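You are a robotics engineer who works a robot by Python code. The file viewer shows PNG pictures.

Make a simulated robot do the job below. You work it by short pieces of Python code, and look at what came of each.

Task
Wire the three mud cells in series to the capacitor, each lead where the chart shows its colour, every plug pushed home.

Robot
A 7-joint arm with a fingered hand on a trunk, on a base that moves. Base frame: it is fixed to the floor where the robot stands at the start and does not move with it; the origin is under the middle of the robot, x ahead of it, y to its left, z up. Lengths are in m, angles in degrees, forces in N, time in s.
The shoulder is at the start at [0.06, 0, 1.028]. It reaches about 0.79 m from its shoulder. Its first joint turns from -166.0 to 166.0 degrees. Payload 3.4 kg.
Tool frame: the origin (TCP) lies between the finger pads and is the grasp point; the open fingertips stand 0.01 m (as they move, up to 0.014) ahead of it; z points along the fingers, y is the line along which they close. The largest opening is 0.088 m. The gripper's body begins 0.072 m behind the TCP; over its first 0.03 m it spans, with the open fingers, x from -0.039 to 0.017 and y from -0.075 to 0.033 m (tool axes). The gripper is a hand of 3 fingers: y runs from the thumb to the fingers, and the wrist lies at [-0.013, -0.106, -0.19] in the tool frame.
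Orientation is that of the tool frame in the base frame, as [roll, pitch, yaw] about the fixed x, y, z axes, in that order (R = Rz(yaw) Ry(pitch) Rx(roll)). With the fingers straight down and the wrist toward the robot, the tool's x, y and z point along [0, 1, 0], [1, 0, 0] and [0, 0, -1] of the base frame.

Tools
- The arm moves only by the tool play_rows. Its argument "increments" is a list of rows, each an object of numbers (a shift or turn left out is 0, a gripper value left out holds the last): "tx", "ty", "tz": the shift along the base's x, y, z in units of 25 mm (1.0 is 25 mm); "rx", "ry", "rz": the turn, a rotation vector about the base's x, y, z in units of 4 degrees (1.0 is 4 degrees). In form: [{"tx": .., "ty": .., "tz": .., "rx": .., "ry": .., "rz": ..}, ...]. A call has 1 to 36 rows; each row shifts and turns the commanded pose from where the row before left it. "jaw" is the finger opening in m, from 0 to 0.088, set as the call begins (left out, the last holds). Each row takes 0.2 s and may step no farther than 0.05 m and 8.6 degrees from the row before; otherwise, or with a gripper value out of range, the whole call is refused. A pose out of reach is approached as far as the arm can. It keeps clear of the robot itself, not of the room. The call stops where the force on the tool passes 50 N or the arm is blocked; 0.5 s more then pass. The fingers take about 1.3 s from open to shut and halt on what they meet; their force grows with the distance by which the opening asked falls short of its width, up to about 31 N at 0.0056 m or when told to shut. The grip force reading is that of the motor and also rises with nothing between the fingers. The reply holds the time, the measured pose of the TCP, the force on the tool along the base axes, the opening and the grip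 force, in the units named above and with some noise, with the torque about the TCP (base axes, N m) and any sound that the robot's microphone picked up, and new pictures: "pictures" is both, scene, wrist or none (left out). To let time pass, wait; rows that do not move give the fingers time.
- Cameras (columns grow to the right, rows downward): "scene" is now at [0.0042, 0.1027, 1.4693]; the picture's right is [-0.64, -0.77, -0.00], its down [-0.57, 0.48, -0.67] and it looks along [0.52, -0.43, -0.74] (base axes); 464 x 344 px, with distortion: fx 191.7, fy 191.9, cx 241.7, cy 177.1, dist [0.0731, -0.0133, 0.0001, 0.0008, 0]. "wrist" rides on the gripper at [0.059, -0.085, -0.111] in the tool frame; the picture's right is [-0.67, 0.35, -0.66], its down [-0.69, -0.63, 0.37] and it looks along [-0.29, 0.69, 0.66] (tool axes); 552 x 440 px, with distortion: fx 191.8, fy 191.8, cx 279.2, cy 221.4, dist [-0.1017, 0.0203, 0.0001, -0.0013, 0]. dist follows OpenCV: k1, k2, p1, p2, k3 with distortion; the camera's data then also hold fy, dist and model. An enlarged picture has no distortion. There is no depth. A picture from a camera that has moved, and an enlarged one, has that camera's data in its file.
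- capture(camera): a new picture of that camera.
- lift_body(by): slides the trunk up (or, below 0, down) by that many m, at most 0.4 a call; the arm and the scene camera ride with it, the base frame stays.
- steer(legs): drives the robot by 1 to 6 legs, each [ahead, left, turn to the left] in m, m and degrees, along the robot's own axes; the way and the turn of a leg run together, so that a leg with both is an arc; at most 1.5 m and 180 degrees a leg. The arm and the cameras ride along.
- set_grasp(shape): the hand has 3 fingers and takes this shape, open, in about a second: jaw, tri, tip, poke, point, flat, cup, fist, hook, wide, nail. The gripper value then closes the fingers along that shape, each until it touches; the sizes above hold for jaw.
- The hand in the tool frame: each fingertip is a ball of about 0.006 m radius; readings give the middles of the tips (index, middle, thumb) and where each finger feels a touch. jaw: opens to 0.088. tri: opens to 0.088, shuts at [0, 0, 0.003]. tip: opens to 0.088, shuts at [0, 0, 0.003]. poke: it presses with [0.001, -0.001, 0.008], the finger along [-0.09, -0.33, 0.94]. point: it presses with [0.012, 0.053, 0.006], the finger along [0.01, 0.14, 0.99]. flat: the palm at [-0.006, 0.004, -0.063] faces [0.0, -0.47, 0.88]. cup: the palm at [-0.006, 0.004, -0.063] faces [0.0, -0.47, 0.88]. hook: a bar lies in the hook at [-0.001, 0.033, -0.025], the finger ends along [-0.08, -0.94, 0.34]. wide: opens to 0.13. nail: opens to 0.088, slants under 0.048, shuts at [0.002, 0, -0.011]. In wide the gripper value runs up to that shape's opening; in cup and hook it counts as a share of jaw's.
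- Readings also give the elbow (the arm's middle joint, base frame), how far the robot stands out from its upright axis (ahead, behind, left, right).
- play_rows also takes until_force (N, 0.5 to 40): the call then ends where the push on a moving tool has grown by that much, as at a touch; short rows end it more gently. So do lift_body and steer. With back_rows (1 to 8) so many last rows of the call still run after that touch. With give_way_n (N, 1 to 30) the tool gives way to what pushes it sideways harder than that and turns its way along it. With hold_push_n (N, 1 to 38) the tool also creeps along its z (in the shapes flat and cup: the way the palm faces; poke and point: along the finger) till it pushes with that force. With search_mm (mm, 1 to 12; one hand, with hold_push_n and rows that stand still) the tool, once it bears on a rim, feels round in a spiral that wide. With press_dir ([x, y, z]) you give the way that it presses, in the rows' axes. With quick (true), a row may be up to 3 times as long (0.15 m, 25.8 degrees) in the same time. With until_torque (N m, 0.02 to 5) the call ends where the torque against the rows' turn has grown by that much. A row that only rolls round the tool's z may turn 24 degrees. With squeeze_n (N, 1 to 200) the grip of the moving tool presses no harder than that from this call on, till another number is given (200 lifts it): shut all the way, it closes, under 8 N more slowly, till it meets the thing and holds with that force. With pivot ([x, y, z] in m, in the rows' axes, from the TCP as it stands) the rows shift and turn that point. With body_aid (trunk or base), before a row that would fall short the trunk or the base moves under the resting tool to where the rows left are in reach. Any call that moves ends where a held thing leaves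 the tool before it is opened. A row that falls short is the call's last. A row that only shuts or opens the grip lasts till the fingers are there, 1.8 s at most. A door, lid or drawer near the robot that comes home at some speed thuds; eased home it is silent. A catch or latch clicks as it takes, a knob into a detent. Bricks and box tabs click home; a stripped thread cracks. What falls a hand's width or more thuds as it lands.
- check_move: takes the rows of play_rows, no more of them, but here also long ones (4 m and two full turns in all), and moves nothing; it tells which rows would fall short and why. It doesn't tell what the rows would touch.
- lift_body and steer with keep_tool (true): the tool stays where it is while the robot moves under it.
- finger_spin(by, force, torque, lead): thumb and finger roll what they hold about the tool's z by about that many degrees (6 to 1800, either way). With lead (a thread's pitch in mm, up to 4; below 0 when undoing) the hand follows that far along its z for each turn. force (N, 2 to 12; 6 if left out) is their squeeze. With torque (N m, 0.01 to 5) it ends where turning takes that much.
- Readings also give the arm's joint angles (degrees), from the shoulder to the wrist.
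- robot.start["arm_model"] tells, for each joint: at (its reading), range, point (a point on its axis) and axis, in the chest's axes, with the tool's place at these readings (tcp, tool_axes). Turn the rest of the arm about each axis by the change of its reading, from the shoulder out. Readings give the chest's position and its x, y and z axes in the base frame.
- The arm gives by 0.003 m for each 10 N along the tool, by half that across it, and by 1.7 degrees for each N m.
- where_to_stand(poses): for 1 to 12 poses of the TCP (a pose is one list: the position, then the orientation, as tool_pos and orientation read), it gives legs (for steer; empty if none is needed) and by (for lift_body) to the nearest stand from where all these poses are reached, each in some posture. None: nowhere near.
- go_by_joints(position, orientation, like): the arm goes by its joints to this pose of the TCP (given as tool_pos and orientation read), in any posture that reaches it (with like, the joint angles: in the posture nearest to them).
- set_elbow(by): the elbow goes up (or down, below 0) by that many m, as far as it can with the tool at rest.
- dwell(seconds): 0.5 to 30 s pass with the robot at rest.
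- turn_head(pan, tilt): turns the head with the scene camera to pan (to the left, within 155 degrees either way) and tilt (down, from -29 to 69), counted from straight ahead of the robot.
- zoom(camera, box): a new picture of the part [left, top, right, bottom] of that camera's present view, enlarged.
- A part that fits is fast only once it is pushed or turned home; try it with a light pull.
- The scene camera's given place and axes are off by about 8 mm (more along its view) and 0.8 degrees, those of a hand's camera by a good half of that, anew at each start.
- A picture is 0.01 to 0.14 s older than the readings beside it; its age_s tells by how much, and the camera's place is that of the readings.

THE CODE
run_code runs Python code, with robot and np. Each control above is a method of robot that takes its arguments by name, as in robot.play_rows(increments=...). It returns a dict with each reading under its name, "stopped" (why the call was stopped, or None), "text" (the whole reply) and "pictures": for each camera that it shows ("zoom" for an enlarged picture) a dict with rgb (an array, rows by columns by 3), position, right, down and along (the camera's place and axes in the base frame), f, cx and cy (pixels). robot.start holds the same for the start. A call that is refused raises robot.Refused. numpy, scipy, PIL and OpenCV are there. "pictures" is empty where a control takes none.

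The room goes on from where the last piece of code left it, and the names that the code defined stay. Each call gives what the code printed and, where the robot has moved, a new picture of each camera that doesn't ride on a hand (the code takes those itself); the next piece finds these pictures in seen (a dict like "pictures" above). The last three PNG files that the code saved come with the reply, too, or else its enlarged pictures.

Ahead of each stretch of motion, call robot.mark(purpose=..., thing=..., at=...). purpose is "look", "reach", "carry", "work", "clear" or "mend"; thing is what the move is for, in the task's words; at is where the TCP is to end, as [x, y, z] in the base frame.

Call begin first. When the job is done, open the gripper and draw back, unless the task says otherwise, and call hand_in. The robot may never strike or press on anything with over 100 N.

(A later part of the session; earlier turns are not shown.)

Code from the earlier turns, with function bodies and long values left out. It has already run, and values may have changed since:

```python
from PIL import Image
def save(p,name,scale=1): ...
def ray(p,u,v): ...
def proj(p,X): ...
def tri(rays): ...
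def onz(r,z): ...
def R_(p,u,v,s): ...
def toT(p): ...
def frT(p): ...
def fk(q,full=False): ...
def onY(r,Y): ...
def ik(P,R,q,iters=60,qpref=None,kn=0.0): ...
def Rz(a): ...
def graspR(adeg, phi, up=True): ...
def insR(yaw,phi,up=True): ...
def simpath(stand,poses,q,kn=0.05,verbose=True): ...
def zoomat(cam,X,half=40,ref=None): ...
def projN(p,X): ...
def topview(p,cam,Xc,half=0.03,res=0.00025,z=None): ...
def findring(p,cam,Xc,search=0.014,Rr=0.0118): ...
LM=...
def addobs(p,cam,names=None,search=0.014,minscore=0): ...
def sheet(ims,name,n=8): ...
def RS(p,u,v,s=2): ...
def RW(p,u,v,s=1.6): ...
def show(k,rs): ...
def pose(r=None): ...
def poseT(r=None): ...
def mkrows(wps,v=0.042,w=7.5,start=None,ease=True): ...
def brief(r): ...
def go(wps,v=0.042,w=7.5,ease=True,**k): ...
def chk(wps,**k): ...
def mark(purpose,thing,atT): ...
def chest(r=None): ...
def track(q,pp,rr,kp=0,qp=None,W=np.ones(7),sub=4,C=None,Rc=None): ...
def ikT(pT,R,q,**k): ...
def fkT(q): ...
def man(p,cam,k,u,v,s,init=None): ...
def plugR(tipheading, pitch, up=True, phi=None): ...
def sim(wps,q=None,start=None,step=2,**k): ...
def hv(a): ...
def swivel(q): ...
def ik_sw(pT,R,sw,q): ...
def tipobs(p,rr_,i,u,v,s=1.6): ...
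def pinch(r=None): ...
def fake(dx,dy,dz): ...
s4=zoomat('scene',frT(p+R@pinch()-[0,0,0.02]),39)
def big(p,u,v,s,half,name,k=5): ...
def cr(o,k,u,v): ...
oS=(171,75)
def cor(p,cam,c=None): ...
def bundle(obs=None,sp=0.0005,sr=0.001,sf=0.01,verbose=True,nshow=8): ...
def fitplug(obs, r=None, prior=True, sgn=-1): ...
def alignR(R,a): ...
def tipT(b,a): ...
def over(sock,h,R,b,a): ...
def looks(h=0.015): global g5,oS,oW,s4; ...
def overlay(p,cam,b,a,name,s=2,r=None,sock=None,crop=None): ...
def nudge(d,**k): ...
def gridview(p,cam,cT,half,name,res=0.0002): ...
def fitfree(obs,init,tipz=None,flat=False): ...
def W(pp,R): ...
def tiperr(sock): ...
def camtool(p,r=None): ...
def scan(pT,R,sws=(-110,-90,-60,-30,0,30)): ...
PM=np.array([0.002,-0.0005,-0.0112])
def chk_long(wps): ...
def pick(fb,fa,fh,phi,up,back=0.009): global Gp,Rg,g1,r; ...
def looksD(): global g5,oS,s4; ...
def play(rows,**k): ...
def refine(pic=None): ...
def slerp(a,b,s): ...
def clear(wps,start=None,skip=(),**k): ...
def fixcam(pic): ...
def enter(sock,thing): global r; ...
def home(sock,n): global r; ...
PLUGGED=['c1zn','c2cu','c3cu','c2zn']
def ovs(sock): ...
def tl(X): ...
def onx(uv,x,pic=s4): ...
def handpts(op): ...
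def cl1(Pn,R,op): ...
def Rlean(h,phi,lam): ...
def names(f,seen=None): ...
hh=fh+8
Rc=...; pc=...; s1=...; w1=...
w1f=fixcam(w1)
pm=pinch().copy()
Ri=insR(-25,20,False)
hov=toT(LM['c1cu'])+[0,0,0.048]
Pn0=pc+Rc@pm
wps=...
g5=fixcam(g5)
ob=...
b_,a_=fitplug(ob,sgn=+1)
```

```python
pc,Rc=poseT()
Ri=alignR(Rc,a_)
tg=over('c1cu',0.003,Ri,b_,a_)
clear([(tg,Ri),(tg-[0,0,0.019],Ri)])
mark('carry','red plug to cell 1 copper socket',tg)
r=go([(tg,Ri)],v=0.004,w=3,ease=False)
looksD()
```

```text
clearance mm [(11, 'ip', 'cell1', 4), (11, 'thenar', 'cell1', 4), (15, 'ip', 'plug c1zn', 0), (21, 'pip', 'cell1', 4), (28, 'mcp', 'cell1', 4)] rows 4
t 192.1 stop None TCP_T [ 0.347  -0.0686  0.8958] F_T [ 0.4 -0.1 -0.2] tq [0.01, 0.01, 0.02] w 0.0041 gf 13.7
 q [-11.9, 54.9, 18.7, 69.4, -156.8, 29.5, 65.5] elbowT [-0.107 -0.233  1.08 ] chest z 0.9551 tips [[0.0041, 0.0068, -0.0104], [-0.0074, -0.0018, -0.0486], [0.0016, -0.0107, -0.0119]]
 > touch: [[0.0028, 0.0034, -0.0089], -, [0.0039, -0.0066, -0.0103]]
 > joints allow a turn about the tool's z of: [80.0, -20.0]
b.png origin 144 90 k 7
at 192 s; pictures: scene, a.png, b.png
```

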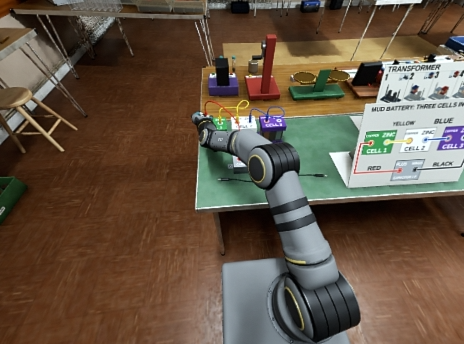

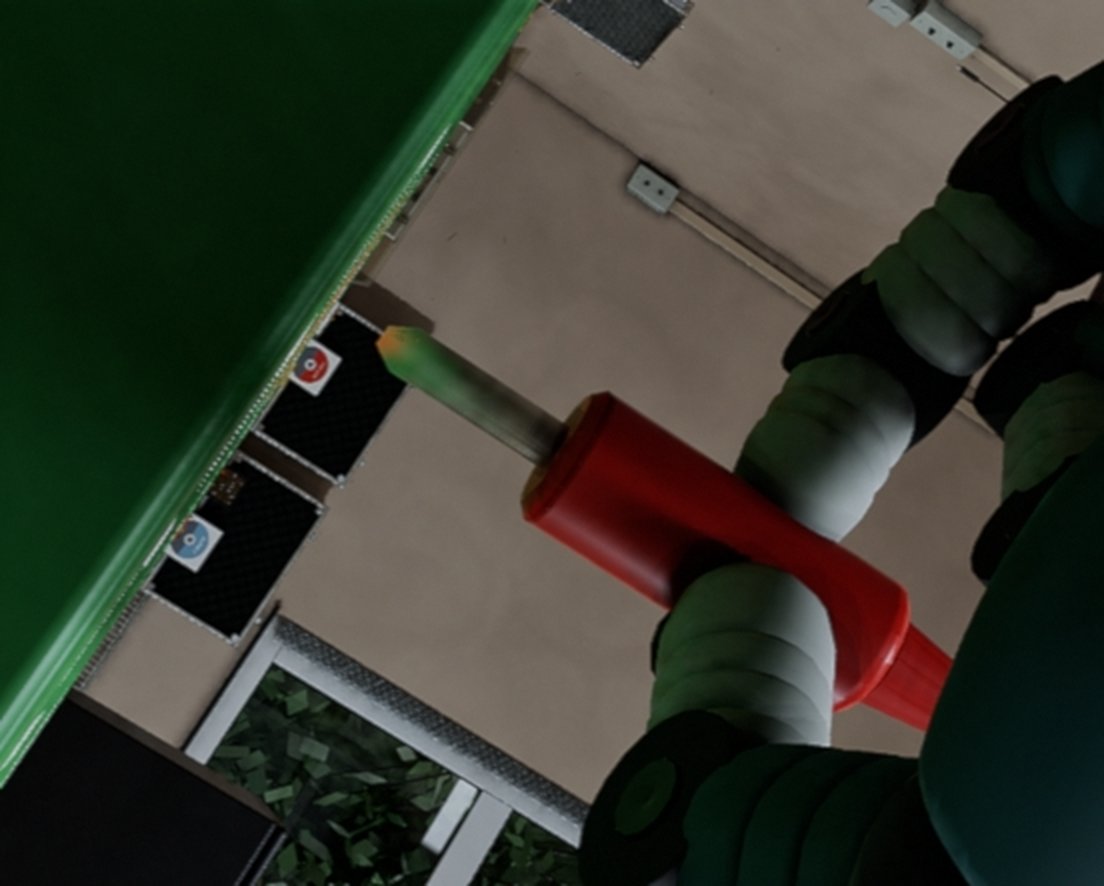

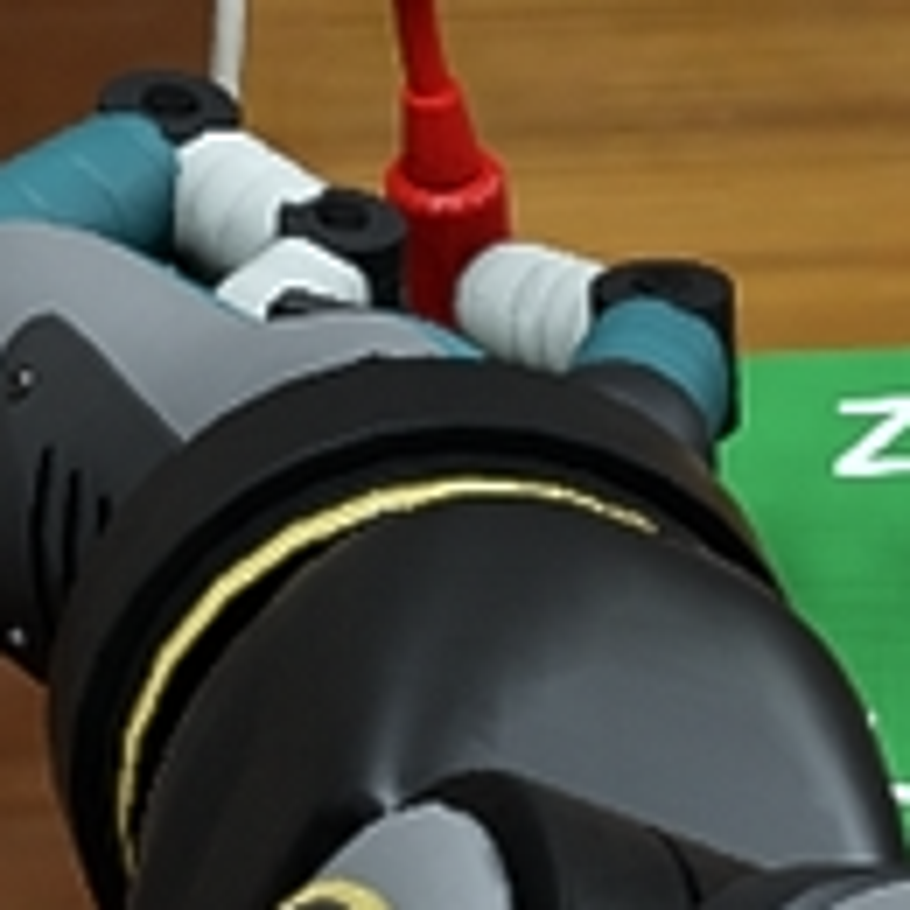

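```python
g5=fixcam(g5)
ob=[(g5,'wrist','tip',380,337,2),(g5,'wrist','bf',563,456,2),(g5,'wrist','bb',871,653,2),
    (g5,'wrist','edge',620,397,2),(g5,'wrist','edge',895,580,2),(g5,'wrist','edge',535,524,2),(g5,'wrist','edge',665,604,2),(g5,'wrist','ax',550,438,2),(g5,'wrist','ax',925,686,2),
    (s4,'scene','bb',*cr(oS,7,446,178),1)]
b_,a_=fitplug(ob,sgn=+1)
print('socket px',projN(cor(g5,'wrist'),LM['c1cu'])*2)
tiperr('c1cu')
Image.fromarray(g5['rgb']).crop((100,80,240,230)).resize((840,900),Image.BICUBIC).save('a.png')
```

```text
back [-0.0083 -0.0023 -0.0112] axis [ 0.9739 -0.0481  0.2217] phi 12.8 side -2.8 pinch from back 0.0108 off [ 0.0006  0.0009 -0.0024] cost 16.3 | axis_T [ 0.0084 -0.0008 -1.    ] tip_T [ 0.3379 -0.0674  0.8602]
socket px [349.3556 298.9621]
tip-socket [-0.0004 -0.0009  0.004 ]
at 192 s; pictures: a.png
```

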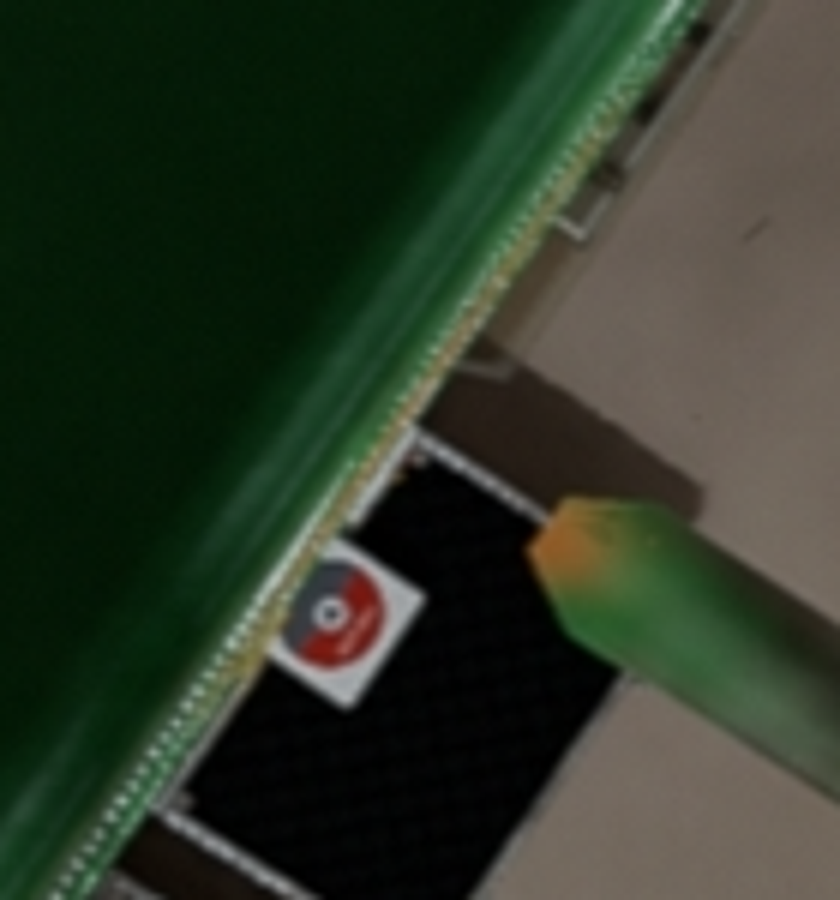

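```python
pc,Rc=poseT()
mark('work','red plug into cell 1 copper socket',pc-[0,0,0.02])
r=play([nudge([0.0001,0.0007,-0.002])]+[nudge([0,0,-0.002]) for _ in range(6)],until_force=3.5)
tiperr('c1cu')
looksD()
```

```text
t 194.3 stop stopped in row 7: the force on the tool changed by as much as was asked; the commanded pose now lies on the row's line, as far along as the tool got TCP_T [ 0.3484 -0.0676  0.8847] F_T [-0.7 -1.5 -0.4] tq [-0.05, 0.03, 0.02] w 0.0041 gf 24.5
 q [-11.8, 56.4, 19.0, 69.0, -157.9, 30.3, 66.1] elbowT [-0.107 -0.233  1.073] chest z 0.9551 tips [[0.0031, 0.0064, -0.0099], [-0.0074, -0.0018, -0.0486], [0.0016, -0.0107, -0.0119]]
 > touch: [[0.0018, 0.0048, -0.0077], -, [0.0019, -0.0066, -0.0073]]
 > joints allow a turn about the tool's z of: [80.0, -20.0]
 > stopped in row 7: the force on the tool changed by as much as was asked; the commanded pose now lies on the row's line, as far along as the tool got
tip-socket [ 0.001   0.0002 -0.0071]
b.png origin 144 90 k 7
at 194 s; pictures: scene, a.png, b.png
```

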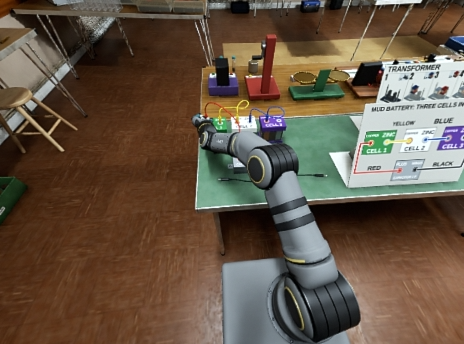

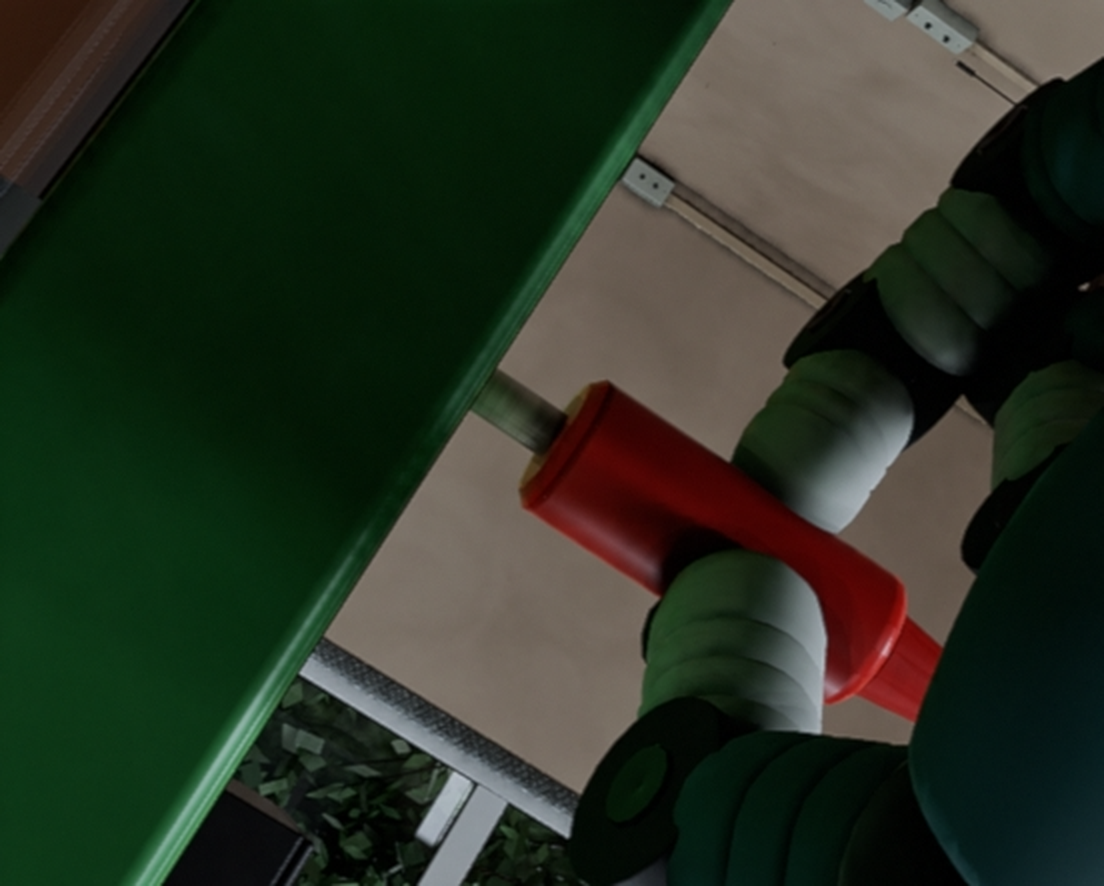

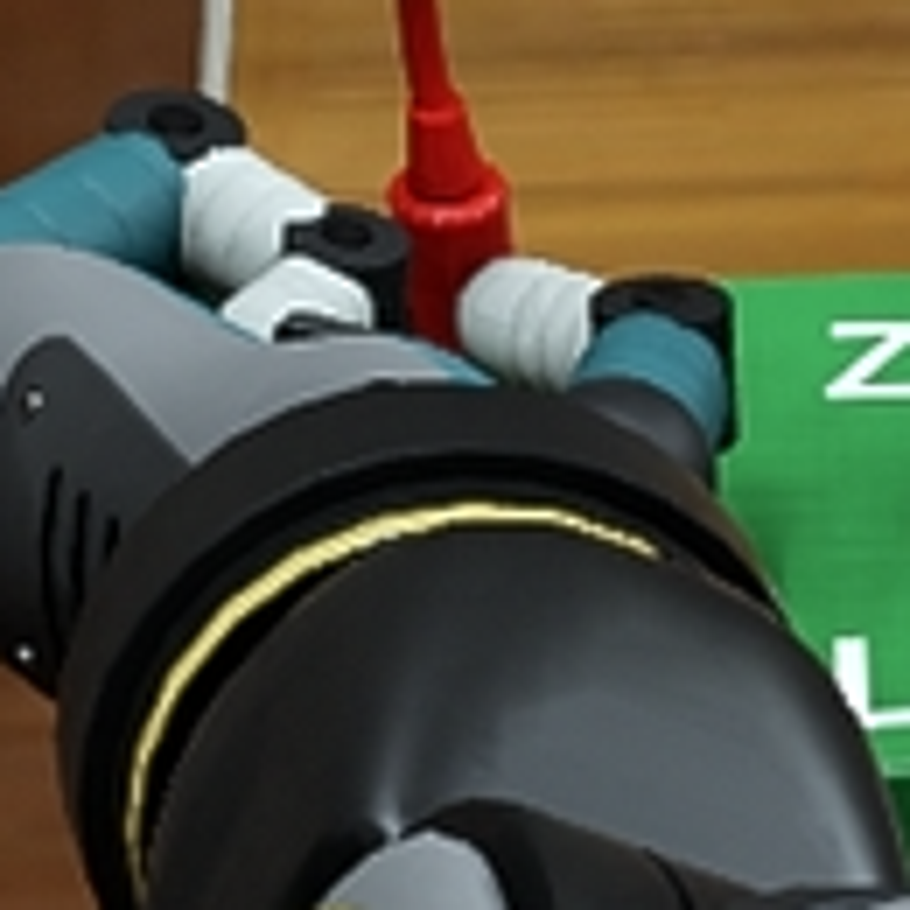

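```python
home('c1cu',8)
looksD()
```

```text
t 196.5 stop None TCP_T [ 0.3469 -0.0672  0.8728] F_T [-1.2 -1.5  9.3] tq [0.06, 0.05, 0.0] w 0.0026 gf 30.8
 q [-11.8, 58.4, 19.3, 68.4, -159.5, 31.8, 67.2] elbowT [-0.099 -0.232  1.068] chest z 0.955 tips [[0.0023, 0.0071, -0.0106], [-0.0074, -0.0018, -0.0486], [0.001, -0.01, -0.012]]
 > mean force: [-1.8, -1.26, 9.93]
 > touch: [[0.0014, 0.0046, -0.0084], -, [0.001, -0.0072, -0.0088]]
 > joints allow a turn about the tool's z of: [70.0, -20.0]
 > heard: snap
tip-socket [-0.0004  0.0007 -0.019 ]
t 197.8 stop None TCP_T [ 0.3481 -0.0676  0.8739] F_T [-3.4 -1.3 -2.3] tq [-0.02, 0.04, 0.01] w 0.0026 gf 31.0
 q [-11.8, 57.8, 19.2, 68.5, -158.8, 31.0, 66.6] elbowT [-0.102 -0.233  1.067] chest z 0.9557 tips [[0.0028, 0.0059, -0.01], [-0.0074, -0.0018, -0.0486], [0.0023, -0.0102, -0.0113]]
 > mean force: [-3.76, -0.78, -2.12]
 > touch: [[0.0008, 0.0034, -0.0084], -, [0.0024, -0.0077, -0.0081]]
 > joints allow a turn about the tool's z of: [70.0, -20.0]
tip-socket [ 0.0005  0.0001 -0.0179]
b.png origin 144 90 k 7
at 198 s; pictures: scene, a.png, b.png
```

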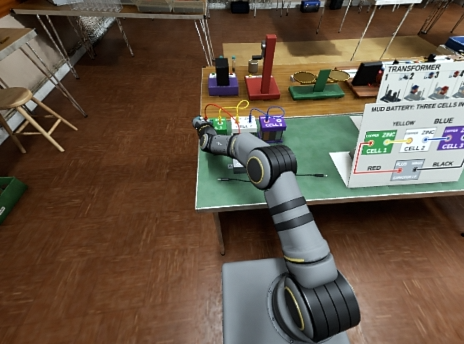

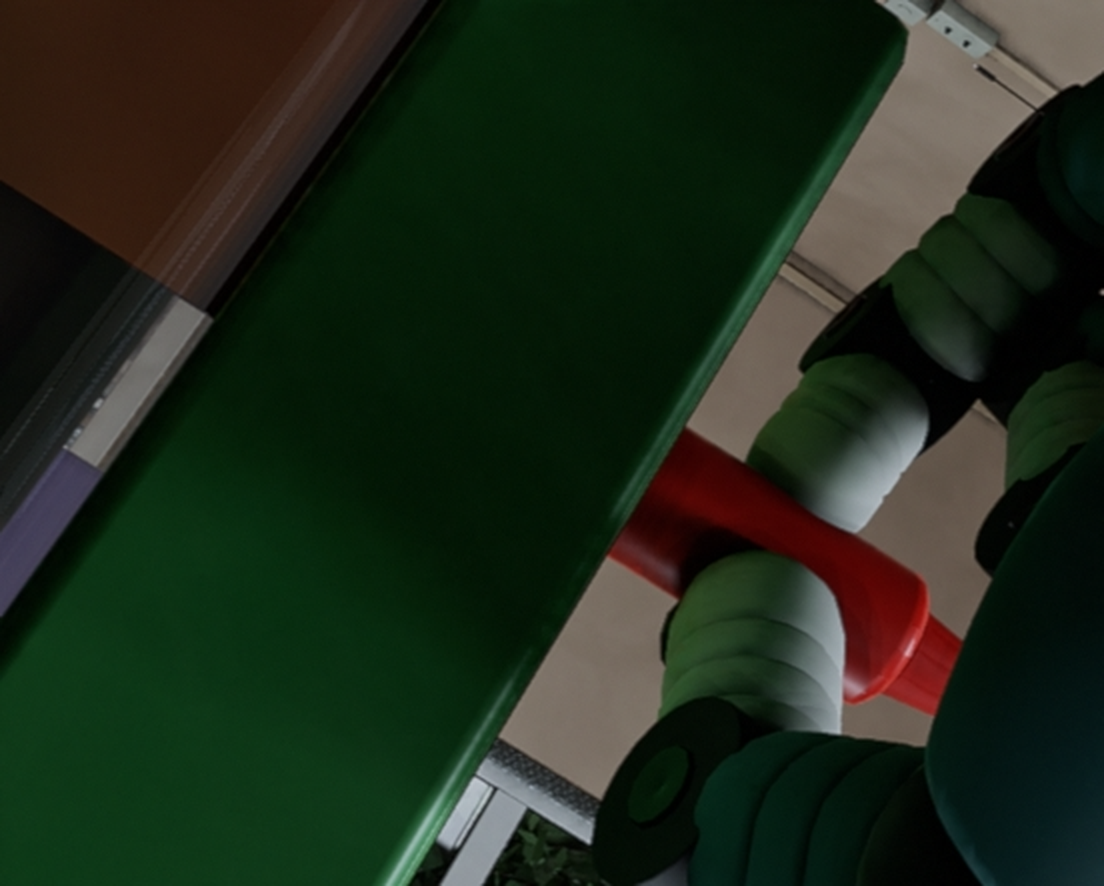

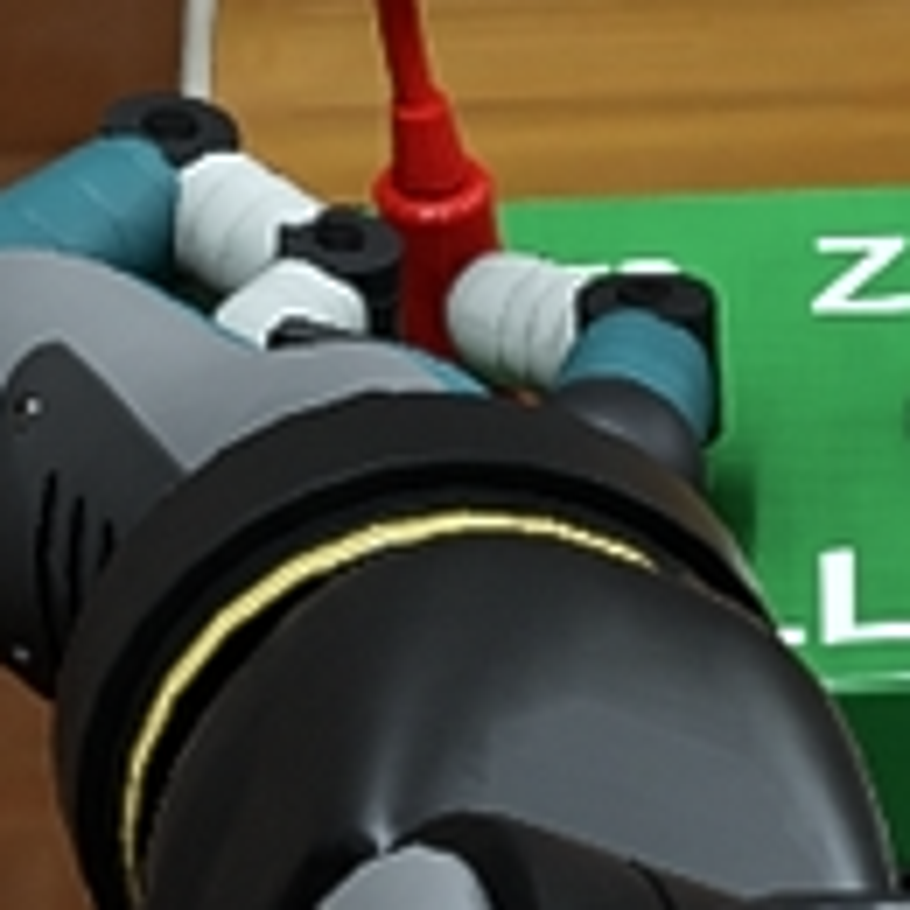

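```python
s1=zoomat('scene',frT(np.array([0.10,-0.125,0.766])),20); save(s1,'a.png')
s2=zoomat('scene',frT(np.array([0.20,-0.25,0.82])),70); save(s2,'b.png')
w0=robot.capture(camera='wrist')['pictures']['wrist']; save(w0,'c.png')
```

```text
at 198 s; pictures: a.png, b.png, c.png
```

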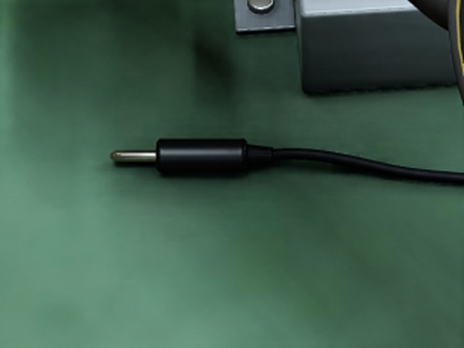

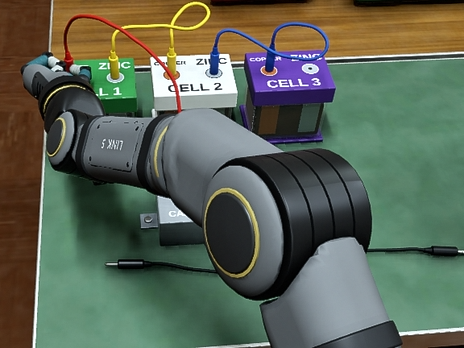

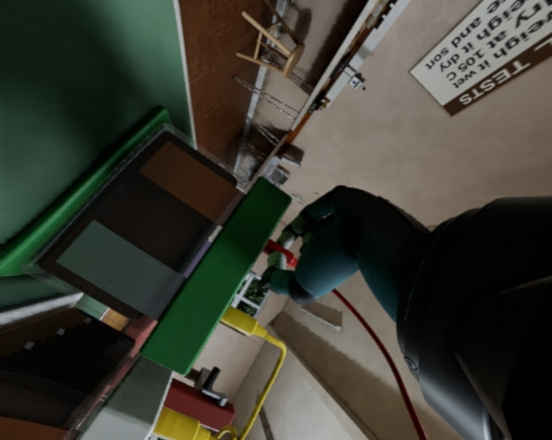

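```python
ob=[(s1,'scene','bb',247,155.5,1),(s1,'scene','bf',158,157,1),(s1,'scene','tip',111,157,1)]
out=fitfree(ob,(0.10,-0.143,0.766,90,0),flat=True)
kb,ka,kh=out[0].copy(),out[1].copy(),float(out[2])
hp=handpts(0.022); print(type(hp), [type(x) for x in hp]); print(hp)
for X in [(0.124,-0.163,0.76),(0.124,-0.163,0.806)]:
    print(X,np.round(projN(cor(s1,'scene'),frT(np.array(X))),1))
```

```text
back [ 0.0971 -0.1427  0.766 ] heading 85.9 pitch -0.0 tip [ 0.1004 -0.0968  0.766 ] cost 0.6
<class 'tuple'> [<class 'numpy.ndarray'>, <class 'numpy.ndarray'>, <class 'list'>]
(array([[ 0.003 ,  0.0072, -0.011 ],
       [ 0.0028,  0.0105, -0.0113],
       [ 0.0025,  0.0137, -0.0115],
       [ 0.0023,  0.017 , -0.0118],
       [ 0.002 ,  0.0202, -0.012 ],
       [ 0.002 ,  0.0202, -0.012 ],
       [ 0.0023,  0.0234, -0.0165],
       [ 0.0025,  0.0267, -0.0211],
       [ 0.0028,  0.0299, -0.0256],
       [ 0.003 ,  0.0331, -0.0301],
       [ 0.003 ,  0.0331, -0.0301],
       [ 0.0035,  0.0316, -0.0375],
       [ 0.004 ,  0.0301, -0.045 ],
       [ 0.0045,  0.0285, -0.0525],
       [ 0.005 ,  0.027 , -0.06  ],
       [-0.008 , -0.0019, -0.0299],
       [-0.008 ,  0.0036, -0.0292],
       [-0.008 ,  0.0091, -0.0284],
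       [-0.008 ,  0.0146, -0.0277],
       [-0.008 ,  0.0201, -0.027 ],
       [-0.008 ,  0.0201, -0.027 ],
       [-0.009 ,  0.0218, -0.0348],
       [-0.01  ,  0.0236, -0.0425],
       [-0.011 ,  0.0253, -0.0503],
       [-0.012 ,  0.027 , -0.058 ],
       [ 0.005 ,  0.027 , -0.06  ],
       [ 0.0027,  0.0222, -0.0663],
       [ 0.0005,  0.0175, -0.0725],
       [-0.0018,  0.0128, -0.0788],
       [-0.004 ,  0.008 , -0.085 ],
       [-0.012 ,  0.027 , -0.058 ],
       [-0.01  ,  0.0222, -0.0648],
       [-0.008 ,  0.0175, -0.0715],
       [-0.006 ,  0.0128, -0.0783],
       [-0.004 ,  0.008 , -0.085 ]]), array([0.006 , 0.0063, 0.0065, 0.0068, 0.007 , 0.007 , 0.007 , 0.007 ,
       0.007 , 0.007 , 0.007 , 0.0075, 0.008 , 0.0085, 0.009 , 0.007 ,
       0.007 , 0.007 , 0.007 , 0.007 , 0.007 , 0.0075, 0.008 , 0.0085,
       0.009 , 0.009 , 0.0112, 0.0135, 0.0157, 0.018 , 0.009 , 0.0112,
       0.0135, 0.0157, 0.018 ]), ['tip', 'tip', 'dip', 'dip', 'dip', 'dip', 'dip', 'pip', 'pip', 'pip', 'pip', 'pip', 'mcp', 'mcp', 'mcp', 'mdip', 'mdip', 'mpip', 'mpip', 'mpip', 'mpip', 'mpip', 'mmcp', 'mmcp', 'mmcp', 'mcp', 'mcp', 'back', 'back', 'back', 'mmcp', 'mmcp', 'back', 'back', 'back'])
(0.124, -0.163, 0.76) [299.1 101.4]
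(0.124, -0.163, 0.806) [296.7  17.3]
at 198 s; pictures: none, as the robot has not moved
```

```python
if 'c1cu' not in PLUGGED: PLUGGED.append('c1cu')
pm=np.array(PM,float)
pc,Rc=poseT()
Pn0=pc+Rc@pm
Rg=graspR(kh,25,False)
Gp=kb+ka*0.009; Gp[2]=0.766
back1=Pn0-0.04*Rc[:,2]+[0,0,0.004]
wps=[W(back1,Rc),W((0.21,-0.05,0.895),slerp(Rc,Rg,0.35)),W((0.12,-0.10,0.855),slerp(Rc,Rg,0.8)),W(Gp+[0,0,0.027],Rg)]
sim(wps); clear(wps,skip=('c1cu',)); chk(wps)
hov=toT(LM['minus'])+[0,0,0.048]
for hd in (-20,-5):
    Ri=insR(hd,22,False)
    wps2=[W(Gp,Rg),W(Gp+[-0.003,0,0.025],Rg),W((0.085,-0.17,0.85),slerp(Rg,Ri,0.4)),W((0.115,-0.235,0.865),slerp(Rg,Ri,0.8)),W(hov,Ri),W(hov-[0,0,0.029],insR(hd,12,False))]
    sim(wps+wps2,step=4); clear(wps2,start=W(Gp+[0,0,0.027],Rg))
```

```text
0 [ -12   55   19   73 -157   33   66] tcp [ 0.33 -0.06  0.88] err 0 el [-0.11 -0.23  1.08] wr [ 0.12 -0.08  0.93]
2 [ -13   47   21   86 -153   39   67] tcp [ 0.29 -0.05  0.89] err 0 el [-0.13 -0.23  1.11] wr [ 0.08 -0.07  0.94]
4 [ -12   41   24   93 -143   40   70] tcp [ 0.26 -0.05  0.89] err 0 el [-0.14 -0.24  1.13] wr [ 0.05 -0.07  0.96]
6 [ -10   37   27   96 -130   38   74] tcp [ 0.23 -0.05  0.89] err 0 el [-0.16 -0.24  1.15] wr [ 0.04 -0.06  0.98]
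8 [  -7   32   31   99 -116   36   78] tcp [ 0.21 -0.06  0.89] err 0 el [-0.17 -0.25  1.16] wr [ 0.03 -0.07  1.01]
10 [  -4   27   33  104 -107   32   83] tcp [ 0.18 -0.06  0.88] err 0 el [-0.19 -0.26  1.17] wr [ 0.01 -0.08  1.02]
12 [   1   23   35  109 -102   27   91] tcp [ 0.16 -0.08  0.87] err 0 el [-0.2  -0.27  1.18] wr [ 0.   -0.1   1.02]
14 [   5   20   35  115 -100   21  100] tcp [ 0.14 -0.09  0.86] err 0 el [-0.22 -0.28  1.19] wr [-0.01 -0.13  1.02]
16 [  10   18   36  120 -103   14  113] tcp [ 0.12 -0.1   0.84] err 0 el [-0.22 -0.29  1.19] wr [-0.01 -0.16  1.  ]
18 [  24   24   45  124 -124   11  138] tcp [ 0.11 -0.12  0.81] err 0 el [-0.21 -0.32  1.18] wr [-0.01 -0.19  0.97]
20 [  35   32   53  125 -133   14  146] tcp [ 0.1  -0.13  0.78] err 0 el [-0.19 -0.36  1.17] wr [-0.01 -0.21  0.95]
clearance mm [(0, 'mpip', 'cap', 21), (9, 'ip', 'cell1', 0), (10, 'thenar', 'cell1', 0), (16, 'pip', 'cap', 21), (17, 'ip', 'plug c1zn', 0)] rows 21
21 every row is in reach
fingertips at the last pose, as now bent (base frame): [[0.496, -0.168, 0.795], [0.477, -0.187, 0.826], [0.481, -0.162, 0.796]]
0 [ -12   55   19   73 -157   33   66] tcp [ 0.33 -0.06  0.88] err 0 el [-0.11 -0.23  1.08] wr [ 0.12 -0.08  0.93]
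4 [ -12   41   24   92 -143   40   70] tcp [ 0.26 -0.05  0.89] err 0 el [-0.14 -0.24  1.13] wr [ 0.05 -0.07  0.96]
8 [  -8   32   31   99 -117   36   78] tcp [ 0.21 -0.06  0.89] err 0 el [-0.17 -0.25  1.16] wr [ 0.03 -0.07  1.01]
12 [   0   23   35  110 -104   28   91] tcp [ 0.16 -0.07  0.87] err 0 el [-0.2  -0.27  1.18] wr [ 0.   -0.1   1.02]
16 [  10   18   36  120 -101   14  112] tcp [ 0.12 -0.1   0.84] err 0 el [-0.22 -0.29  1.2 ] wr [-0.01 -0.16  1.01]
20 [  36   40   54  125 -138   19  145] tcp [ 0.1  -0.13  0.76] err 0 el [-0.17 -0.38  1.14] wr [-0.01 -0.21  0.92]
24 [  36   19   53  129 -131   10  139] tcp [ 0.09 -0.14  0.82] err 0 el [-0.23 -0.33  1.2 ] wr [-0.03 -0.21  0.98]
28 [  42   10   60  135 -151   17  133] tcp [ 0.09 -0.17  0.84] err 0 el [-0.26 -0.31  1.21] wr [-0.06 -0.21  0.99]
32 [  56   11   69  140 -164   28  121] tcp [ 0.1  -0.22  0.85] err 6 el [-0.27 -0.33  1.21] wr [-0.07 -0.24  0.98]
36 [  72   46   80  136 -164   32   61] tcp [ 0.13 -0.25  0.85] err 6 el [-0.24 -0.46  1.13] wr [-0.05 -0.28  0.96]
40 [  76  103   82  130 -164   39   -9] tcp [ 0.17 -0.25  0.81] err 26 el [-0.24 -0.53  0.89] wr [-0.03 -0.3   0.9 ]
41 [  80  118   83  129 -164   38  -30] tcp [ 0.17 -0.25  0.81] err 17 el [-0.26 -0.51  0.83] wr [-0.03 -0.3   0.88]
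clearance mm [(0, 'mpip', 'cap', 0), (1, 'mmcp', 'cap', 1), (2, 'cam', 'table', 23), (7, 'ip', 'table', 1), (7, 'mcp', 'cap', 1)] rows 23
0 [ -12   55   19   73 -157   33   66] tcp [ 0.33 -0.06  0.88] err 0 el [-0.11 -0.23  1.08] wr [ 0.12 -0.08  0.93]
4 [ -12   41   24   92 -143   40   70] tcp [ 0.26 -0.05  0.89] err 0 el [-0.14 -0.24  1.13] wr [ 0.05 -0.07  0.96]
8 [  -8   32   31   99 -116   36   78] tcp [ 0.21 -0.06  0.89] err 0 el [-0.17 -0.25  1.16] wr [ 0.03 -0.07  1.01]
12 [   0   23   35  110 -104   28   91] tcp [ 0.16 -0.08  0.87] err 0 el [-0.2  -0.27  1.18] wr [-0.   -0.1   1.02]
16 [  10   18   36  120 -102   13  113] tcp [ 0.12 -0.1   0.84] err 0 el [-0.22 -0.29  1.2 ] wr [-0.01 -0.16  1.  ]
20 [  36   40   54  125 -138   19  145] tcp [ 0.1  -0.13  0.76] err 0 el [-0.17 -0.38  1.14] wr [-0.01 -0.21  0.92]
24 [  41   22   59  129 -137   11  141] tcp [ 0.09 -0.14  0.82] err 0 el [-0.23 -0.34  1.19] wr [-0.03 -0.22  0.98]
28 [  58   20   73  136 -163   20  135] tcp [ 0.09 -0.17  0.84] err 0 el [-0.25 -0.35  1.2 ] wr [-0.06 -0.23  0.98]
32 [  74   40   85  141 -164   29   92] tcp [ 0.1  -0.21  0.85] err 3 el [-0.25 -0.44  1.15] wr [-0.07 -0.26  0.97]
36 [  81   63   85  136 -164   21   44] tcp [ 0.13 -0.24  0.86] err 1 el [-0.26 -0.51  1.07] wr [-0.05 -0.31  0.96]
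40 [  78   79   80  124 -164   10    3] tcp [ 0.18 -0.26  0.85] err 1 el [-0.24 -0.53  1.  ] wr [-0.   -0.35  0.93]
42 [  81  100   79  124 -164   13  -22] tcp [ 0.18 -0.26  0.82] err 1 el [-0.26 -0.54  0.9 ] wr [-0.01 -0.35  0.88]
clearance mm [(0, 'mpip', 'cap', 0), (1, 'mmcp', 'cap', 1), (2, 'cam', 'table', 24), (7, 'ip', 'table', 1), (7, 'mcp', 'cap', 1)] rows 24
at 198 s; pictures: scene
```

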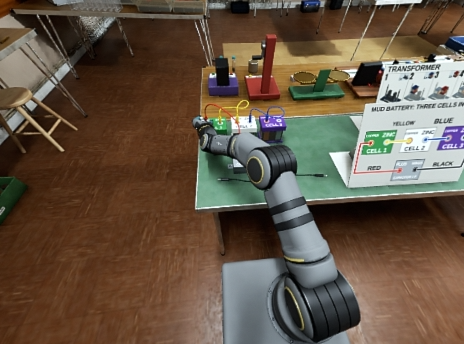

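```python
CAPB=[((0.125,-0.286,0.76),(0.21,-0.162,0.806),0.0)]
def cl2(Pn,R,op,plugs=('plus',),boxes=CAPB):
    pts,rad,nm=handpts(op)
    Wp=Pn+(pts-np.array(PM))@R.T
    best=(9,'')
    for lo,hi,rr in boxes:
        d=np.linalg.norm(np.maximum(np.maximum(np.array(lo)-Wp,Wp-np.array(hi)),0),axis=1)-rad-rr
        i=d.argmin()
        if d[i]<best[0]: best=(d[i],nm[i]+'-box')
    for k in plugs:
        c=toT(LM[k]); dz=np.maximum(np.maximum(c[2]-Wp[:,2],Wp[:,2]-c[2]-0.04),0)
        d=np.sqrt(((Wp[:,:2]-c[:2])**2).sum(1)+dz**2)-rad-0.006
        i=d.argmin()
        if d[i]<best[0]: best=(d[i],nm[i]+'-'+k)
    return round(best[0]*1000,1),best[1]
for phi in (20,25,30):
    for dh,lam in((0,0),(0,4),(8,0),(8,4)):
        R_=Rlean(kh+dh,phi,lam)
        print(phi,dh,lam,[cl2(Gp+[0,0,h],R_,0.022) for h in (0,0.012,0.027)])
for hd in (-30,-35,-40):
    Ri=insR(hd,22,False)
    print(hd,[cl2(toT(LM['minus'])+[0,0,0.02],insR(hd,ph,False),op) for ph in (12,22) for op in (0.008,0.022)])
    wps2=[W(Gp,Rg),W(Gp+[-0.004,0,0.025],graspR(kh+4,20,False)),W((0.085,-0.16,0.85),graspR(112,-12,False)),W((0.115,-0.225,0.865),graspR(135,-48,False)),W(hov,Ri),W(hov-[0,0,0.029],insR(hd,12,False))]
    sim(wps2,q=[35,32,53,125,-133,14,146],start=W(Gp+[0,0,0.027],Rg),step=3); clear(wps2,start=W(Gp+[0,0,0.027],Rg))
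```

```text
20 0 0 [(np.float64(-7.1), 'mmcp-box'), (np.float64(-3.0), 'mmcp-box'), (np.float64(4.2), 'mpip-box')]
20 0 4 [(np.float64(-4.2), 'mmcp-box'), (np.float64(-0.2), 'mmcp-box'), (np.float64(5.8), 'mpip-box')]
20 8 0 [(np.float64(-7.9), 'mmcp-box'), (np.float64(-2.3), 'mmcp-box'), (np.float64(5.7), 'mpip-box')]
20 8 4 [(np.float64(-7.5), 'mmcp-box'), (np.float64(-0.8), 'mmcp-box'), (np.float64(6.7), 'mpip-box')]
25 0 0 [(np.float64(-6.9), 'mmcp-box'), (np.float64(-4.5), 'mmcp-box'), (np.float64(2.6), 'mpip-box')]
25 0 4 [(np.float64(-4.2), 'mmcp-box'), (np.float64(-1.7), 'mmcp-box'), (np.float64(4.0), 'mpip-box')]
25 8 0 [(np.float64(-9.0), 'mmcp-box'), (np.float64(-5.9), 'mmcp-box'), (np.float64(3.7), 'mpip-box')]
25 8 4 [(np.float64(-8.8), 'mmcp-box'), (np.float64(-4.1), 'mmcp-box'), (np.float64(4.6), 'mpip-box')]
30 0 0 [(np.float64(-6.6), 'mmcp-box'), (np.float64(-4.8), 'mmcp-box'), (np.float64(1.2), 'mpip-box')]
30 0 4 [(np.float64(-4.2), 'mmcp-box'), (np.float64(-2.7), 'mmcp-box'), (np.float64(2.5), 'mpip-box')]
30 8 0 [(np.float64(-9.2), 'mmcp-box'), (np.float64(-8.5), 'mmcp-box'), (np.float64(1.1), 'mmcp-box')]
30 8 4 [(np.float64(-9.0), 'mmcp-box'), (np.float64(-6.7), 'mmcp-box'), (np.float64(2.7), 'mpip-box')]
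-30 [(np.float64(10.6), 'pip-plus'), (np.float64(10.5), 'pip-plus'), (np.float64(10.9), 'pip-plus'), (np.float64(10.8), 'pip-plus')]
0 [  36   38   53  125 -138   18  146] tcp [ 0.1  -0.13  0.76] err 0 el [-0.17 -0.37  1.15] wr [-0.01 -0.21  0.93]
3 [ -25   16   -9  122 -121   -6  136] tcp [ 0.09 -0.14  0.8 ] err 0 el [-0.23 -0.25  1.2 ] wr [-0.01 -0.2   0.99]
6 [ -60   14  -44  122 -156  -12  159] tcp [ 0.09 -0.15  0.83] err 0 el [-0.27 -0.23  1.2 ] wr [-0.01 -0.18  1.02]
9 [ -84   18  -68  124 -164   -9  154] tcp [ 0.09 -0.18  0.85] err 0 el [-0.29 -0.2   1.2 ] wr [-0.03 -0.18  1.03]
12 [ -89   20  -74  129 -164    2  138] tcp [ 0.11 -0.21  0.86] err 0 el [-0.29 -0.19  1.2 ] wr [-0.04 -0.19  1.01]
15 [ -48   12  -38  133 -164   24  118] tcp [ 0.14 -0.25  0.86] err 11 el [-0.26 -0.24  1.2 ] wr [-0.04 -0.23  0.98]
18 [   7   22   13  132 -164   47   99] tcp [ 0.16 -0.31  0.84] err 52 el [-0.2  -0.3   1.18] wr [-0.03 -0.26  0.92]
20 [   3   32    9  131 -164   63   93] tcp [ 0.16 -0.32  0.81] err 59 el [-0.17 -0.29  1.16] wr [-0.04 -0.26  0.87]
clearance mm [(0, 'mpip', 'cap', 1), (1, 'mmcp', 'cap', 1), (2, 'cam', 'table', 21), (6, 'pip', 'plug plus', 17), (7, 'ip', 'table', 1)] rows 21
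-35 [(np.float64(8.1), 'mcp-plus'), (np.float64(8.1), 'mcp-plus'), (np.float64(8.4), 'mcp-plus'), (np.float64(8.3), 'mcp-plus')]
0 [  36   38   53  125 -138   18  146] tcp [ 0.1  -0.13  0.76] err 0 el [-0.17 -0.37  1.15] wr [-0.01 -0.22  0.93]
3 [ -28   16  -12  122 -123   -7  139] tcp [ 0.09 -0.14  0.8 ] err 0 el [-0.23 -0.25  1.2 ] wr [-0.01 -0.2   0.99]
6 [ -62   15  -46  122 -158  -12  160] tcp [ 0.09 -0.16  0.83] err 0 el [-0.27 -0.22  1.2 ] wr [-0.01 -0.18  1.02]
9 [ -85   17  -69  125 -164   -8  152] tcp [ 0.09 -0.18  0.85] err 0 el [-0.29 -0.2   1.2 ] wr [-0.03 -0.18  1.03]
12 [ -86   18  -72  130 -164    5  133] tcp [ 0.11 -0.22  0.86] err 0 el [-0.29 -0.2   1.2 ] wr [-0.04 -0.2   1.01]
15 [ -42   15  -33  131 -164   28  116] tcp [ 0.15 -0.26  0.86] err 14 el [-0.25 -0.24  1.2 ] wr [-0.04 -0.24  0.97]
18 [ -17   28   -8  130 -164   56  100] tcp [ 0.17 -0.29  0.83] err 28 el [-0.18 -0.25  1.17] wr [-0.03 -0.25  0.89]
19 [ -19   32  -10  129 -164   61  100] tcp [ 0.17 -0.29  0.82] err 26 el [-0.17 -0.24  1.16] wr [-0.04 -0.24  0.88]
clearance mm [(0, 'mpip', 'cap', 1), (1, 'mmcp', 'cap', 1), (2, 'cam', 'table', 20), (5, 'pip', 'plug plus', 16), (6, 'ip', 'table', 1)] rows 20
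-40 [(np.float64(5.6), 'mcp-plus'), (np.float64(5.6), 'mcp-plus'), (np.float64(5.7), 'mcp-plus'), (np.float64(5.6), 'mcp-plus')]
0 [  36   38   53  125 -138   18  146] tcp [ 0.1  -0.13  0.76] err 0 el [-0.17 -0.37  1.15] wr [-0.01 -0.22  0.93]
3 [ -28   16  -12  122 -123   -7  138] tcp [ 0.09 -0.14  0.8 ] err 0 el [-0.23 -0.25  1.2 ] wr [-0.01 -0.2   0.99]
6 [ -63   15  -47  122 -157  -12  160] tcp [ 0.09 -0.15  0.83] err 0 el [-0.27 -0.22  1.2 ] wr [-0.01 -0.18  1.02]
9 [ -83   16  -67  125 -164   -8  152] tcp [ 0.09 -0.18  0.85] err 0 el [-0.29 -0.21  1.2 ] wr [-0.03 -0.18  1.03]
12 [ -84   16  -70  130 -164    5  132] tcp [ 0.11 -0.21  0.86] err 0 el [-0.29 -0.21  1.2 ] wr [-0.04 -0.2   1.01]
15 [ -54   17  -44  131 -164   26  117] tcp [ 0.15 -0.26  0.86] err 6 el [-0.25 -0.22  1.2 ] wr [-0.04 -0.23  0.97]
18 [ -40   32  -29  128 -164   53  107] tcp [ 0.18 -0.26  0.83] err 0 el [-0.19 -0.2   1.16] wr [-0.03 -0.23  0.89]
19 [ -40   36  -28  128 -162   57  107] tcp [ 0.18 -0.26  0.82] err 0 el [-0.18 -0.19  1.15] wr [-0.03 -0.23  0.88]
clearance mm [(0, 'mpip', 'cap', 1), (1, 'mmcp', 'cap', 1), (2, 'cam', 'table', 20), (5, 'pip', 'plug plus', 16), (7, 'ip', 'table', 1)] rows 20
at 198 s; pictures: none, as the robot has not moved
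```

```python
for phi in (-10,0,5,10,15):
    print(phi,[(dh,lam,min(cl2(Gp+[-0.001-0.003*h/0.012,0,h+0.0003*lam/1],Rlean(kh+dh,phi,lam),0.022) for h in (0,0.012,0.024))) for dh,lam in((0,0),(0,5),(8,0),(8,5),(-8,5))])
for dx,dy in ((-0.015,0),(-0.02,0),(-0.015,0.005)):
    print(dx,dy,cl2(Gp+[dx,dy,0],Rlean(kh,30,0),0.009))
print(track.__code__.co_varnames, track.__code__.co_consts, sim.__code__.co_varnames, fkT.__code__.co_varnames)
import dis; dis.dis(sim)
```

```text
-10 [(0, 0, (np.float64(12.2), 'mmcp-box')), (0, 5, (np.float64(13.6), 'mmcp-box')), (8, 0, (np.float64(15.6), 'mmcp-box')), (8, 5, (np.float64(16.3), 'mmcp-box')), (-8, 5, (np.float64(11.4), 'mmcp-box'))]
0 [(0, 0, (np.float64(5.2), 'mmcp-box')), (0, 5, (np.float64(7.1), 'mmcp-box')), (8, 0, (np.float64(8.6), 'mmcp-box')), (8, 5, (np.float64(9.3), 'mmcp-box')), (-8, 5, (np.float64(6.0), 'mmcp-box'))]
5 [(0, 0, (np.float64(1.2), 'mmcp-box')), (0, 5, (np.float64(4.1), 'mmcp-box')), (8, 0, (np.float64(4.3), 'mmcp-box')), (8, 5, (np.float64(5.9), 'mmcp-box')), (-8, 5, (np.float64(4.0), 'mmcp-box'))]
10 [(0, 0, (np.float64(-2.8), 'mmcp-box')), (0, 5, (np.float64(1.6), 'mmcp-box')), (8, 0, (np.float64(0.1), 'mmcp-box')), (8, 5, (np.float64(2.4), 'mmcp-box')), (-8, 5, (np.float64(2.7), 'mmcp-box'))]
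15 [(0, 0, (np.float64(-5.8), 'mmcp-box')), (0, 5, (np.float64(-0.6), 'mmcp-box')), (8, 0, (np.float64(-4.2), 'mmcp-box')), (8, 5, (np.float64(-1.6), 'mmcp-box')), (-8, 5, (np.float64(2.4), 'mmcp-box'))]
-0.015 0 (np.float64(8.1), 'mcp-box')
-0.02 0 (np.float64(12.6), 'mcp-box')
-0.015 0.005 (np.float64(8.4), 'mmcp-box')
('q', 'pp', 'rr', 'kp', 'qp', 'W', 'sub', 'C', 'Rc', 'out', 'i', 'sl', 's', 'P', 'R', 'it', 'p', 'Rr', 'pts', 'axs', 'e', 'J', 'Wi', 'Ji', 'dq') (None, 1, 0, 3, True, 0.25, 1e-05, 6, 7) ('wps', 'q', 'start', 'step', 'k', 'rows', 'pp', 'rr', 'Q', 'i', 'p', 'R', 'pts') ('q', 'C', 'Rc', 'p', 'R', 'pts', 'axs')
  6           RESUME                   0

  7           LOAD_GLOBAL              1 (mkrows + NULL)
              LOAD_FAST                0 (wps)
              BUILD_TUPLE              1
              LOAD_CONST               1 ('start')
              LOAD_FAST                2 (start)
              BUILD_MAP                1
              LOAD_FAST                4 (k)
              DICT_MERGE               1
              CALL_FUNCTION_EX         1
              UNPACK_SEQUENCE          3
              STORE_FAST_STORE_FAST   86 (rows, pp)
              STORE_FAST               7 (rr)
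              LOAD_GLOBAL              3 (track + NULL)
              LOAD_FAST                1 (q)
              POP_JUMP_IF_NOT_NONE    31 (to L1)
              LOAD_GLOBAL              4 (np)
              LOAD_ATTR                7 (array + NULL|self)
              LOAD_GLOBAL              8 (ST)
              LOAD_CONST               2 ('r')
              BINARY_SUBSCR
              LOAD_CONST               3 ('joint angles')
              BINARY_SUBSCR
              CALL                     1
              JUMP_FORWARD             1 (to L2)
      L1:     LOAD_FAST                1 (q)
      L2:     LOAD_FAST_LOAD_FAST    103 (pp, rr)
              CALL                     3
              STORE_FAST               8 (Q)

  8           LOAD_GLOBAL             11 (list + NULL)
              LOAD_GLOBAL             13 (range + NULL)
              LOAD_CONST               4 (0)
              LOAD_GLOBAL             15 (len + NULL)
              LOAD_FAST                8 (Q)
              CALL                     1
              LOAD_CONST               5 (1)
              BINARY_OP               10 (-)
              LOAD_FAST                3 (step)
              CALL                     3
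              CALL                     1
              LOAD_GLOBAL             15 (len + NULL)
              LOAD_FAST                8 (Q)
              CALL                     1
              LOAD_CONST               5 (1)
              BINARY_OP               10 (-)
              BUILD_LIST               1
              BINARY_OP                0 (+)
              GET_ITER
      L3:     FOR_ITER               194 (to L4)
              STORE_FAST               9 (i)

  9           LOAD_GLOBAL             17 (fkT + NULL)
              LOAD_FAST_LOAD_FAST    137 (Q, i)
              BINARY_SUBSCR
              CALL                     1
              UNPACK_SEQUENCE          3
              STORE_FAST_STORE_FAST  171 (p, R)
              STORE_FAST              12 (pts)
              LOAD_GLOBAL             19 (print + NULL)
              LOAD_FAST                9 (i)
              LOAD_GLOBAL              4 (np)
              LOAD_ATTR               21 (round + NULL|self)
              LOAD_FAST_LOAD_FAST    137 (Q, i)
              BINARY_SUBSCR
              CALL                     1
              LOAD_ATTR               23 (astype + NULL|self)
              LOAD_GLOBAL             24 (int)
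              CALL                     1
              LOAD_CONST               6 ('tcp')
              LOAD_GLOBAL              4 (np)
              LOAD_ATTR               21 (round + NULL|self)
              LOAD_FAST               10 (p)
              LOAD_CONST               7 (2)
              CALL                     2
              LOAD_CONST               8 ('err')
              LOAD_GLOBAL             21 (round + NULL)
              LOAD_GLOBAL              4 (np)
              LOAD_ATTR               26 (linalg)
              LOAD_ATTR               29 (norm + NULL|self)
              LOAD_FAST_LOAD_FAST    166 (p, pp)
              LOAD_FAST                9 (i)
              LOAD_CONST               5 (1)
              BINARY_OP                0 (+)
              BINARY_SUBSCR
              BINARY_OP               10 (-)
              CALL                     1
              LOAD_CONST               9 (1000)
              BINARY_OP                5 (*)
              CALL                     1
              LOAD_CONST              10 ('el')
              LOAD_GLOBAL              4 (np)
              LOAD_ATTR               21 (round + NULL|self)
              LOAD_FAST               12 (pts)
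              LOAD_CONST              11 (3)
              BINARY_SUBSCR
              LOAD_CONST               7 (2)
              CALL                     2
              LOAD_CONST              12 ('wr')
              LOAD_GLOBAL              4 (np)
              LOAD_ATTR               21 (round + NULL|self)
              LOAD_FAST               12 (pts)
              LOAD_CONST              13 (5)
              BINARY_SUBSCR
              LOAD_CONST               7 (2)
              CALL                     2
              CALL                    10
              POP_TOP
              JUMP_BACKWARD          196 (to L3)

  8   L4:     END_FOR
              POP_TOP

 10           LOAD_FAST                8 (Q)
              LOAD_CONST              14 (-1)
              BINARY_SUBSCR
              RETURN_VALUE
at 198 s; pictures: none, as the robot has not moved
```

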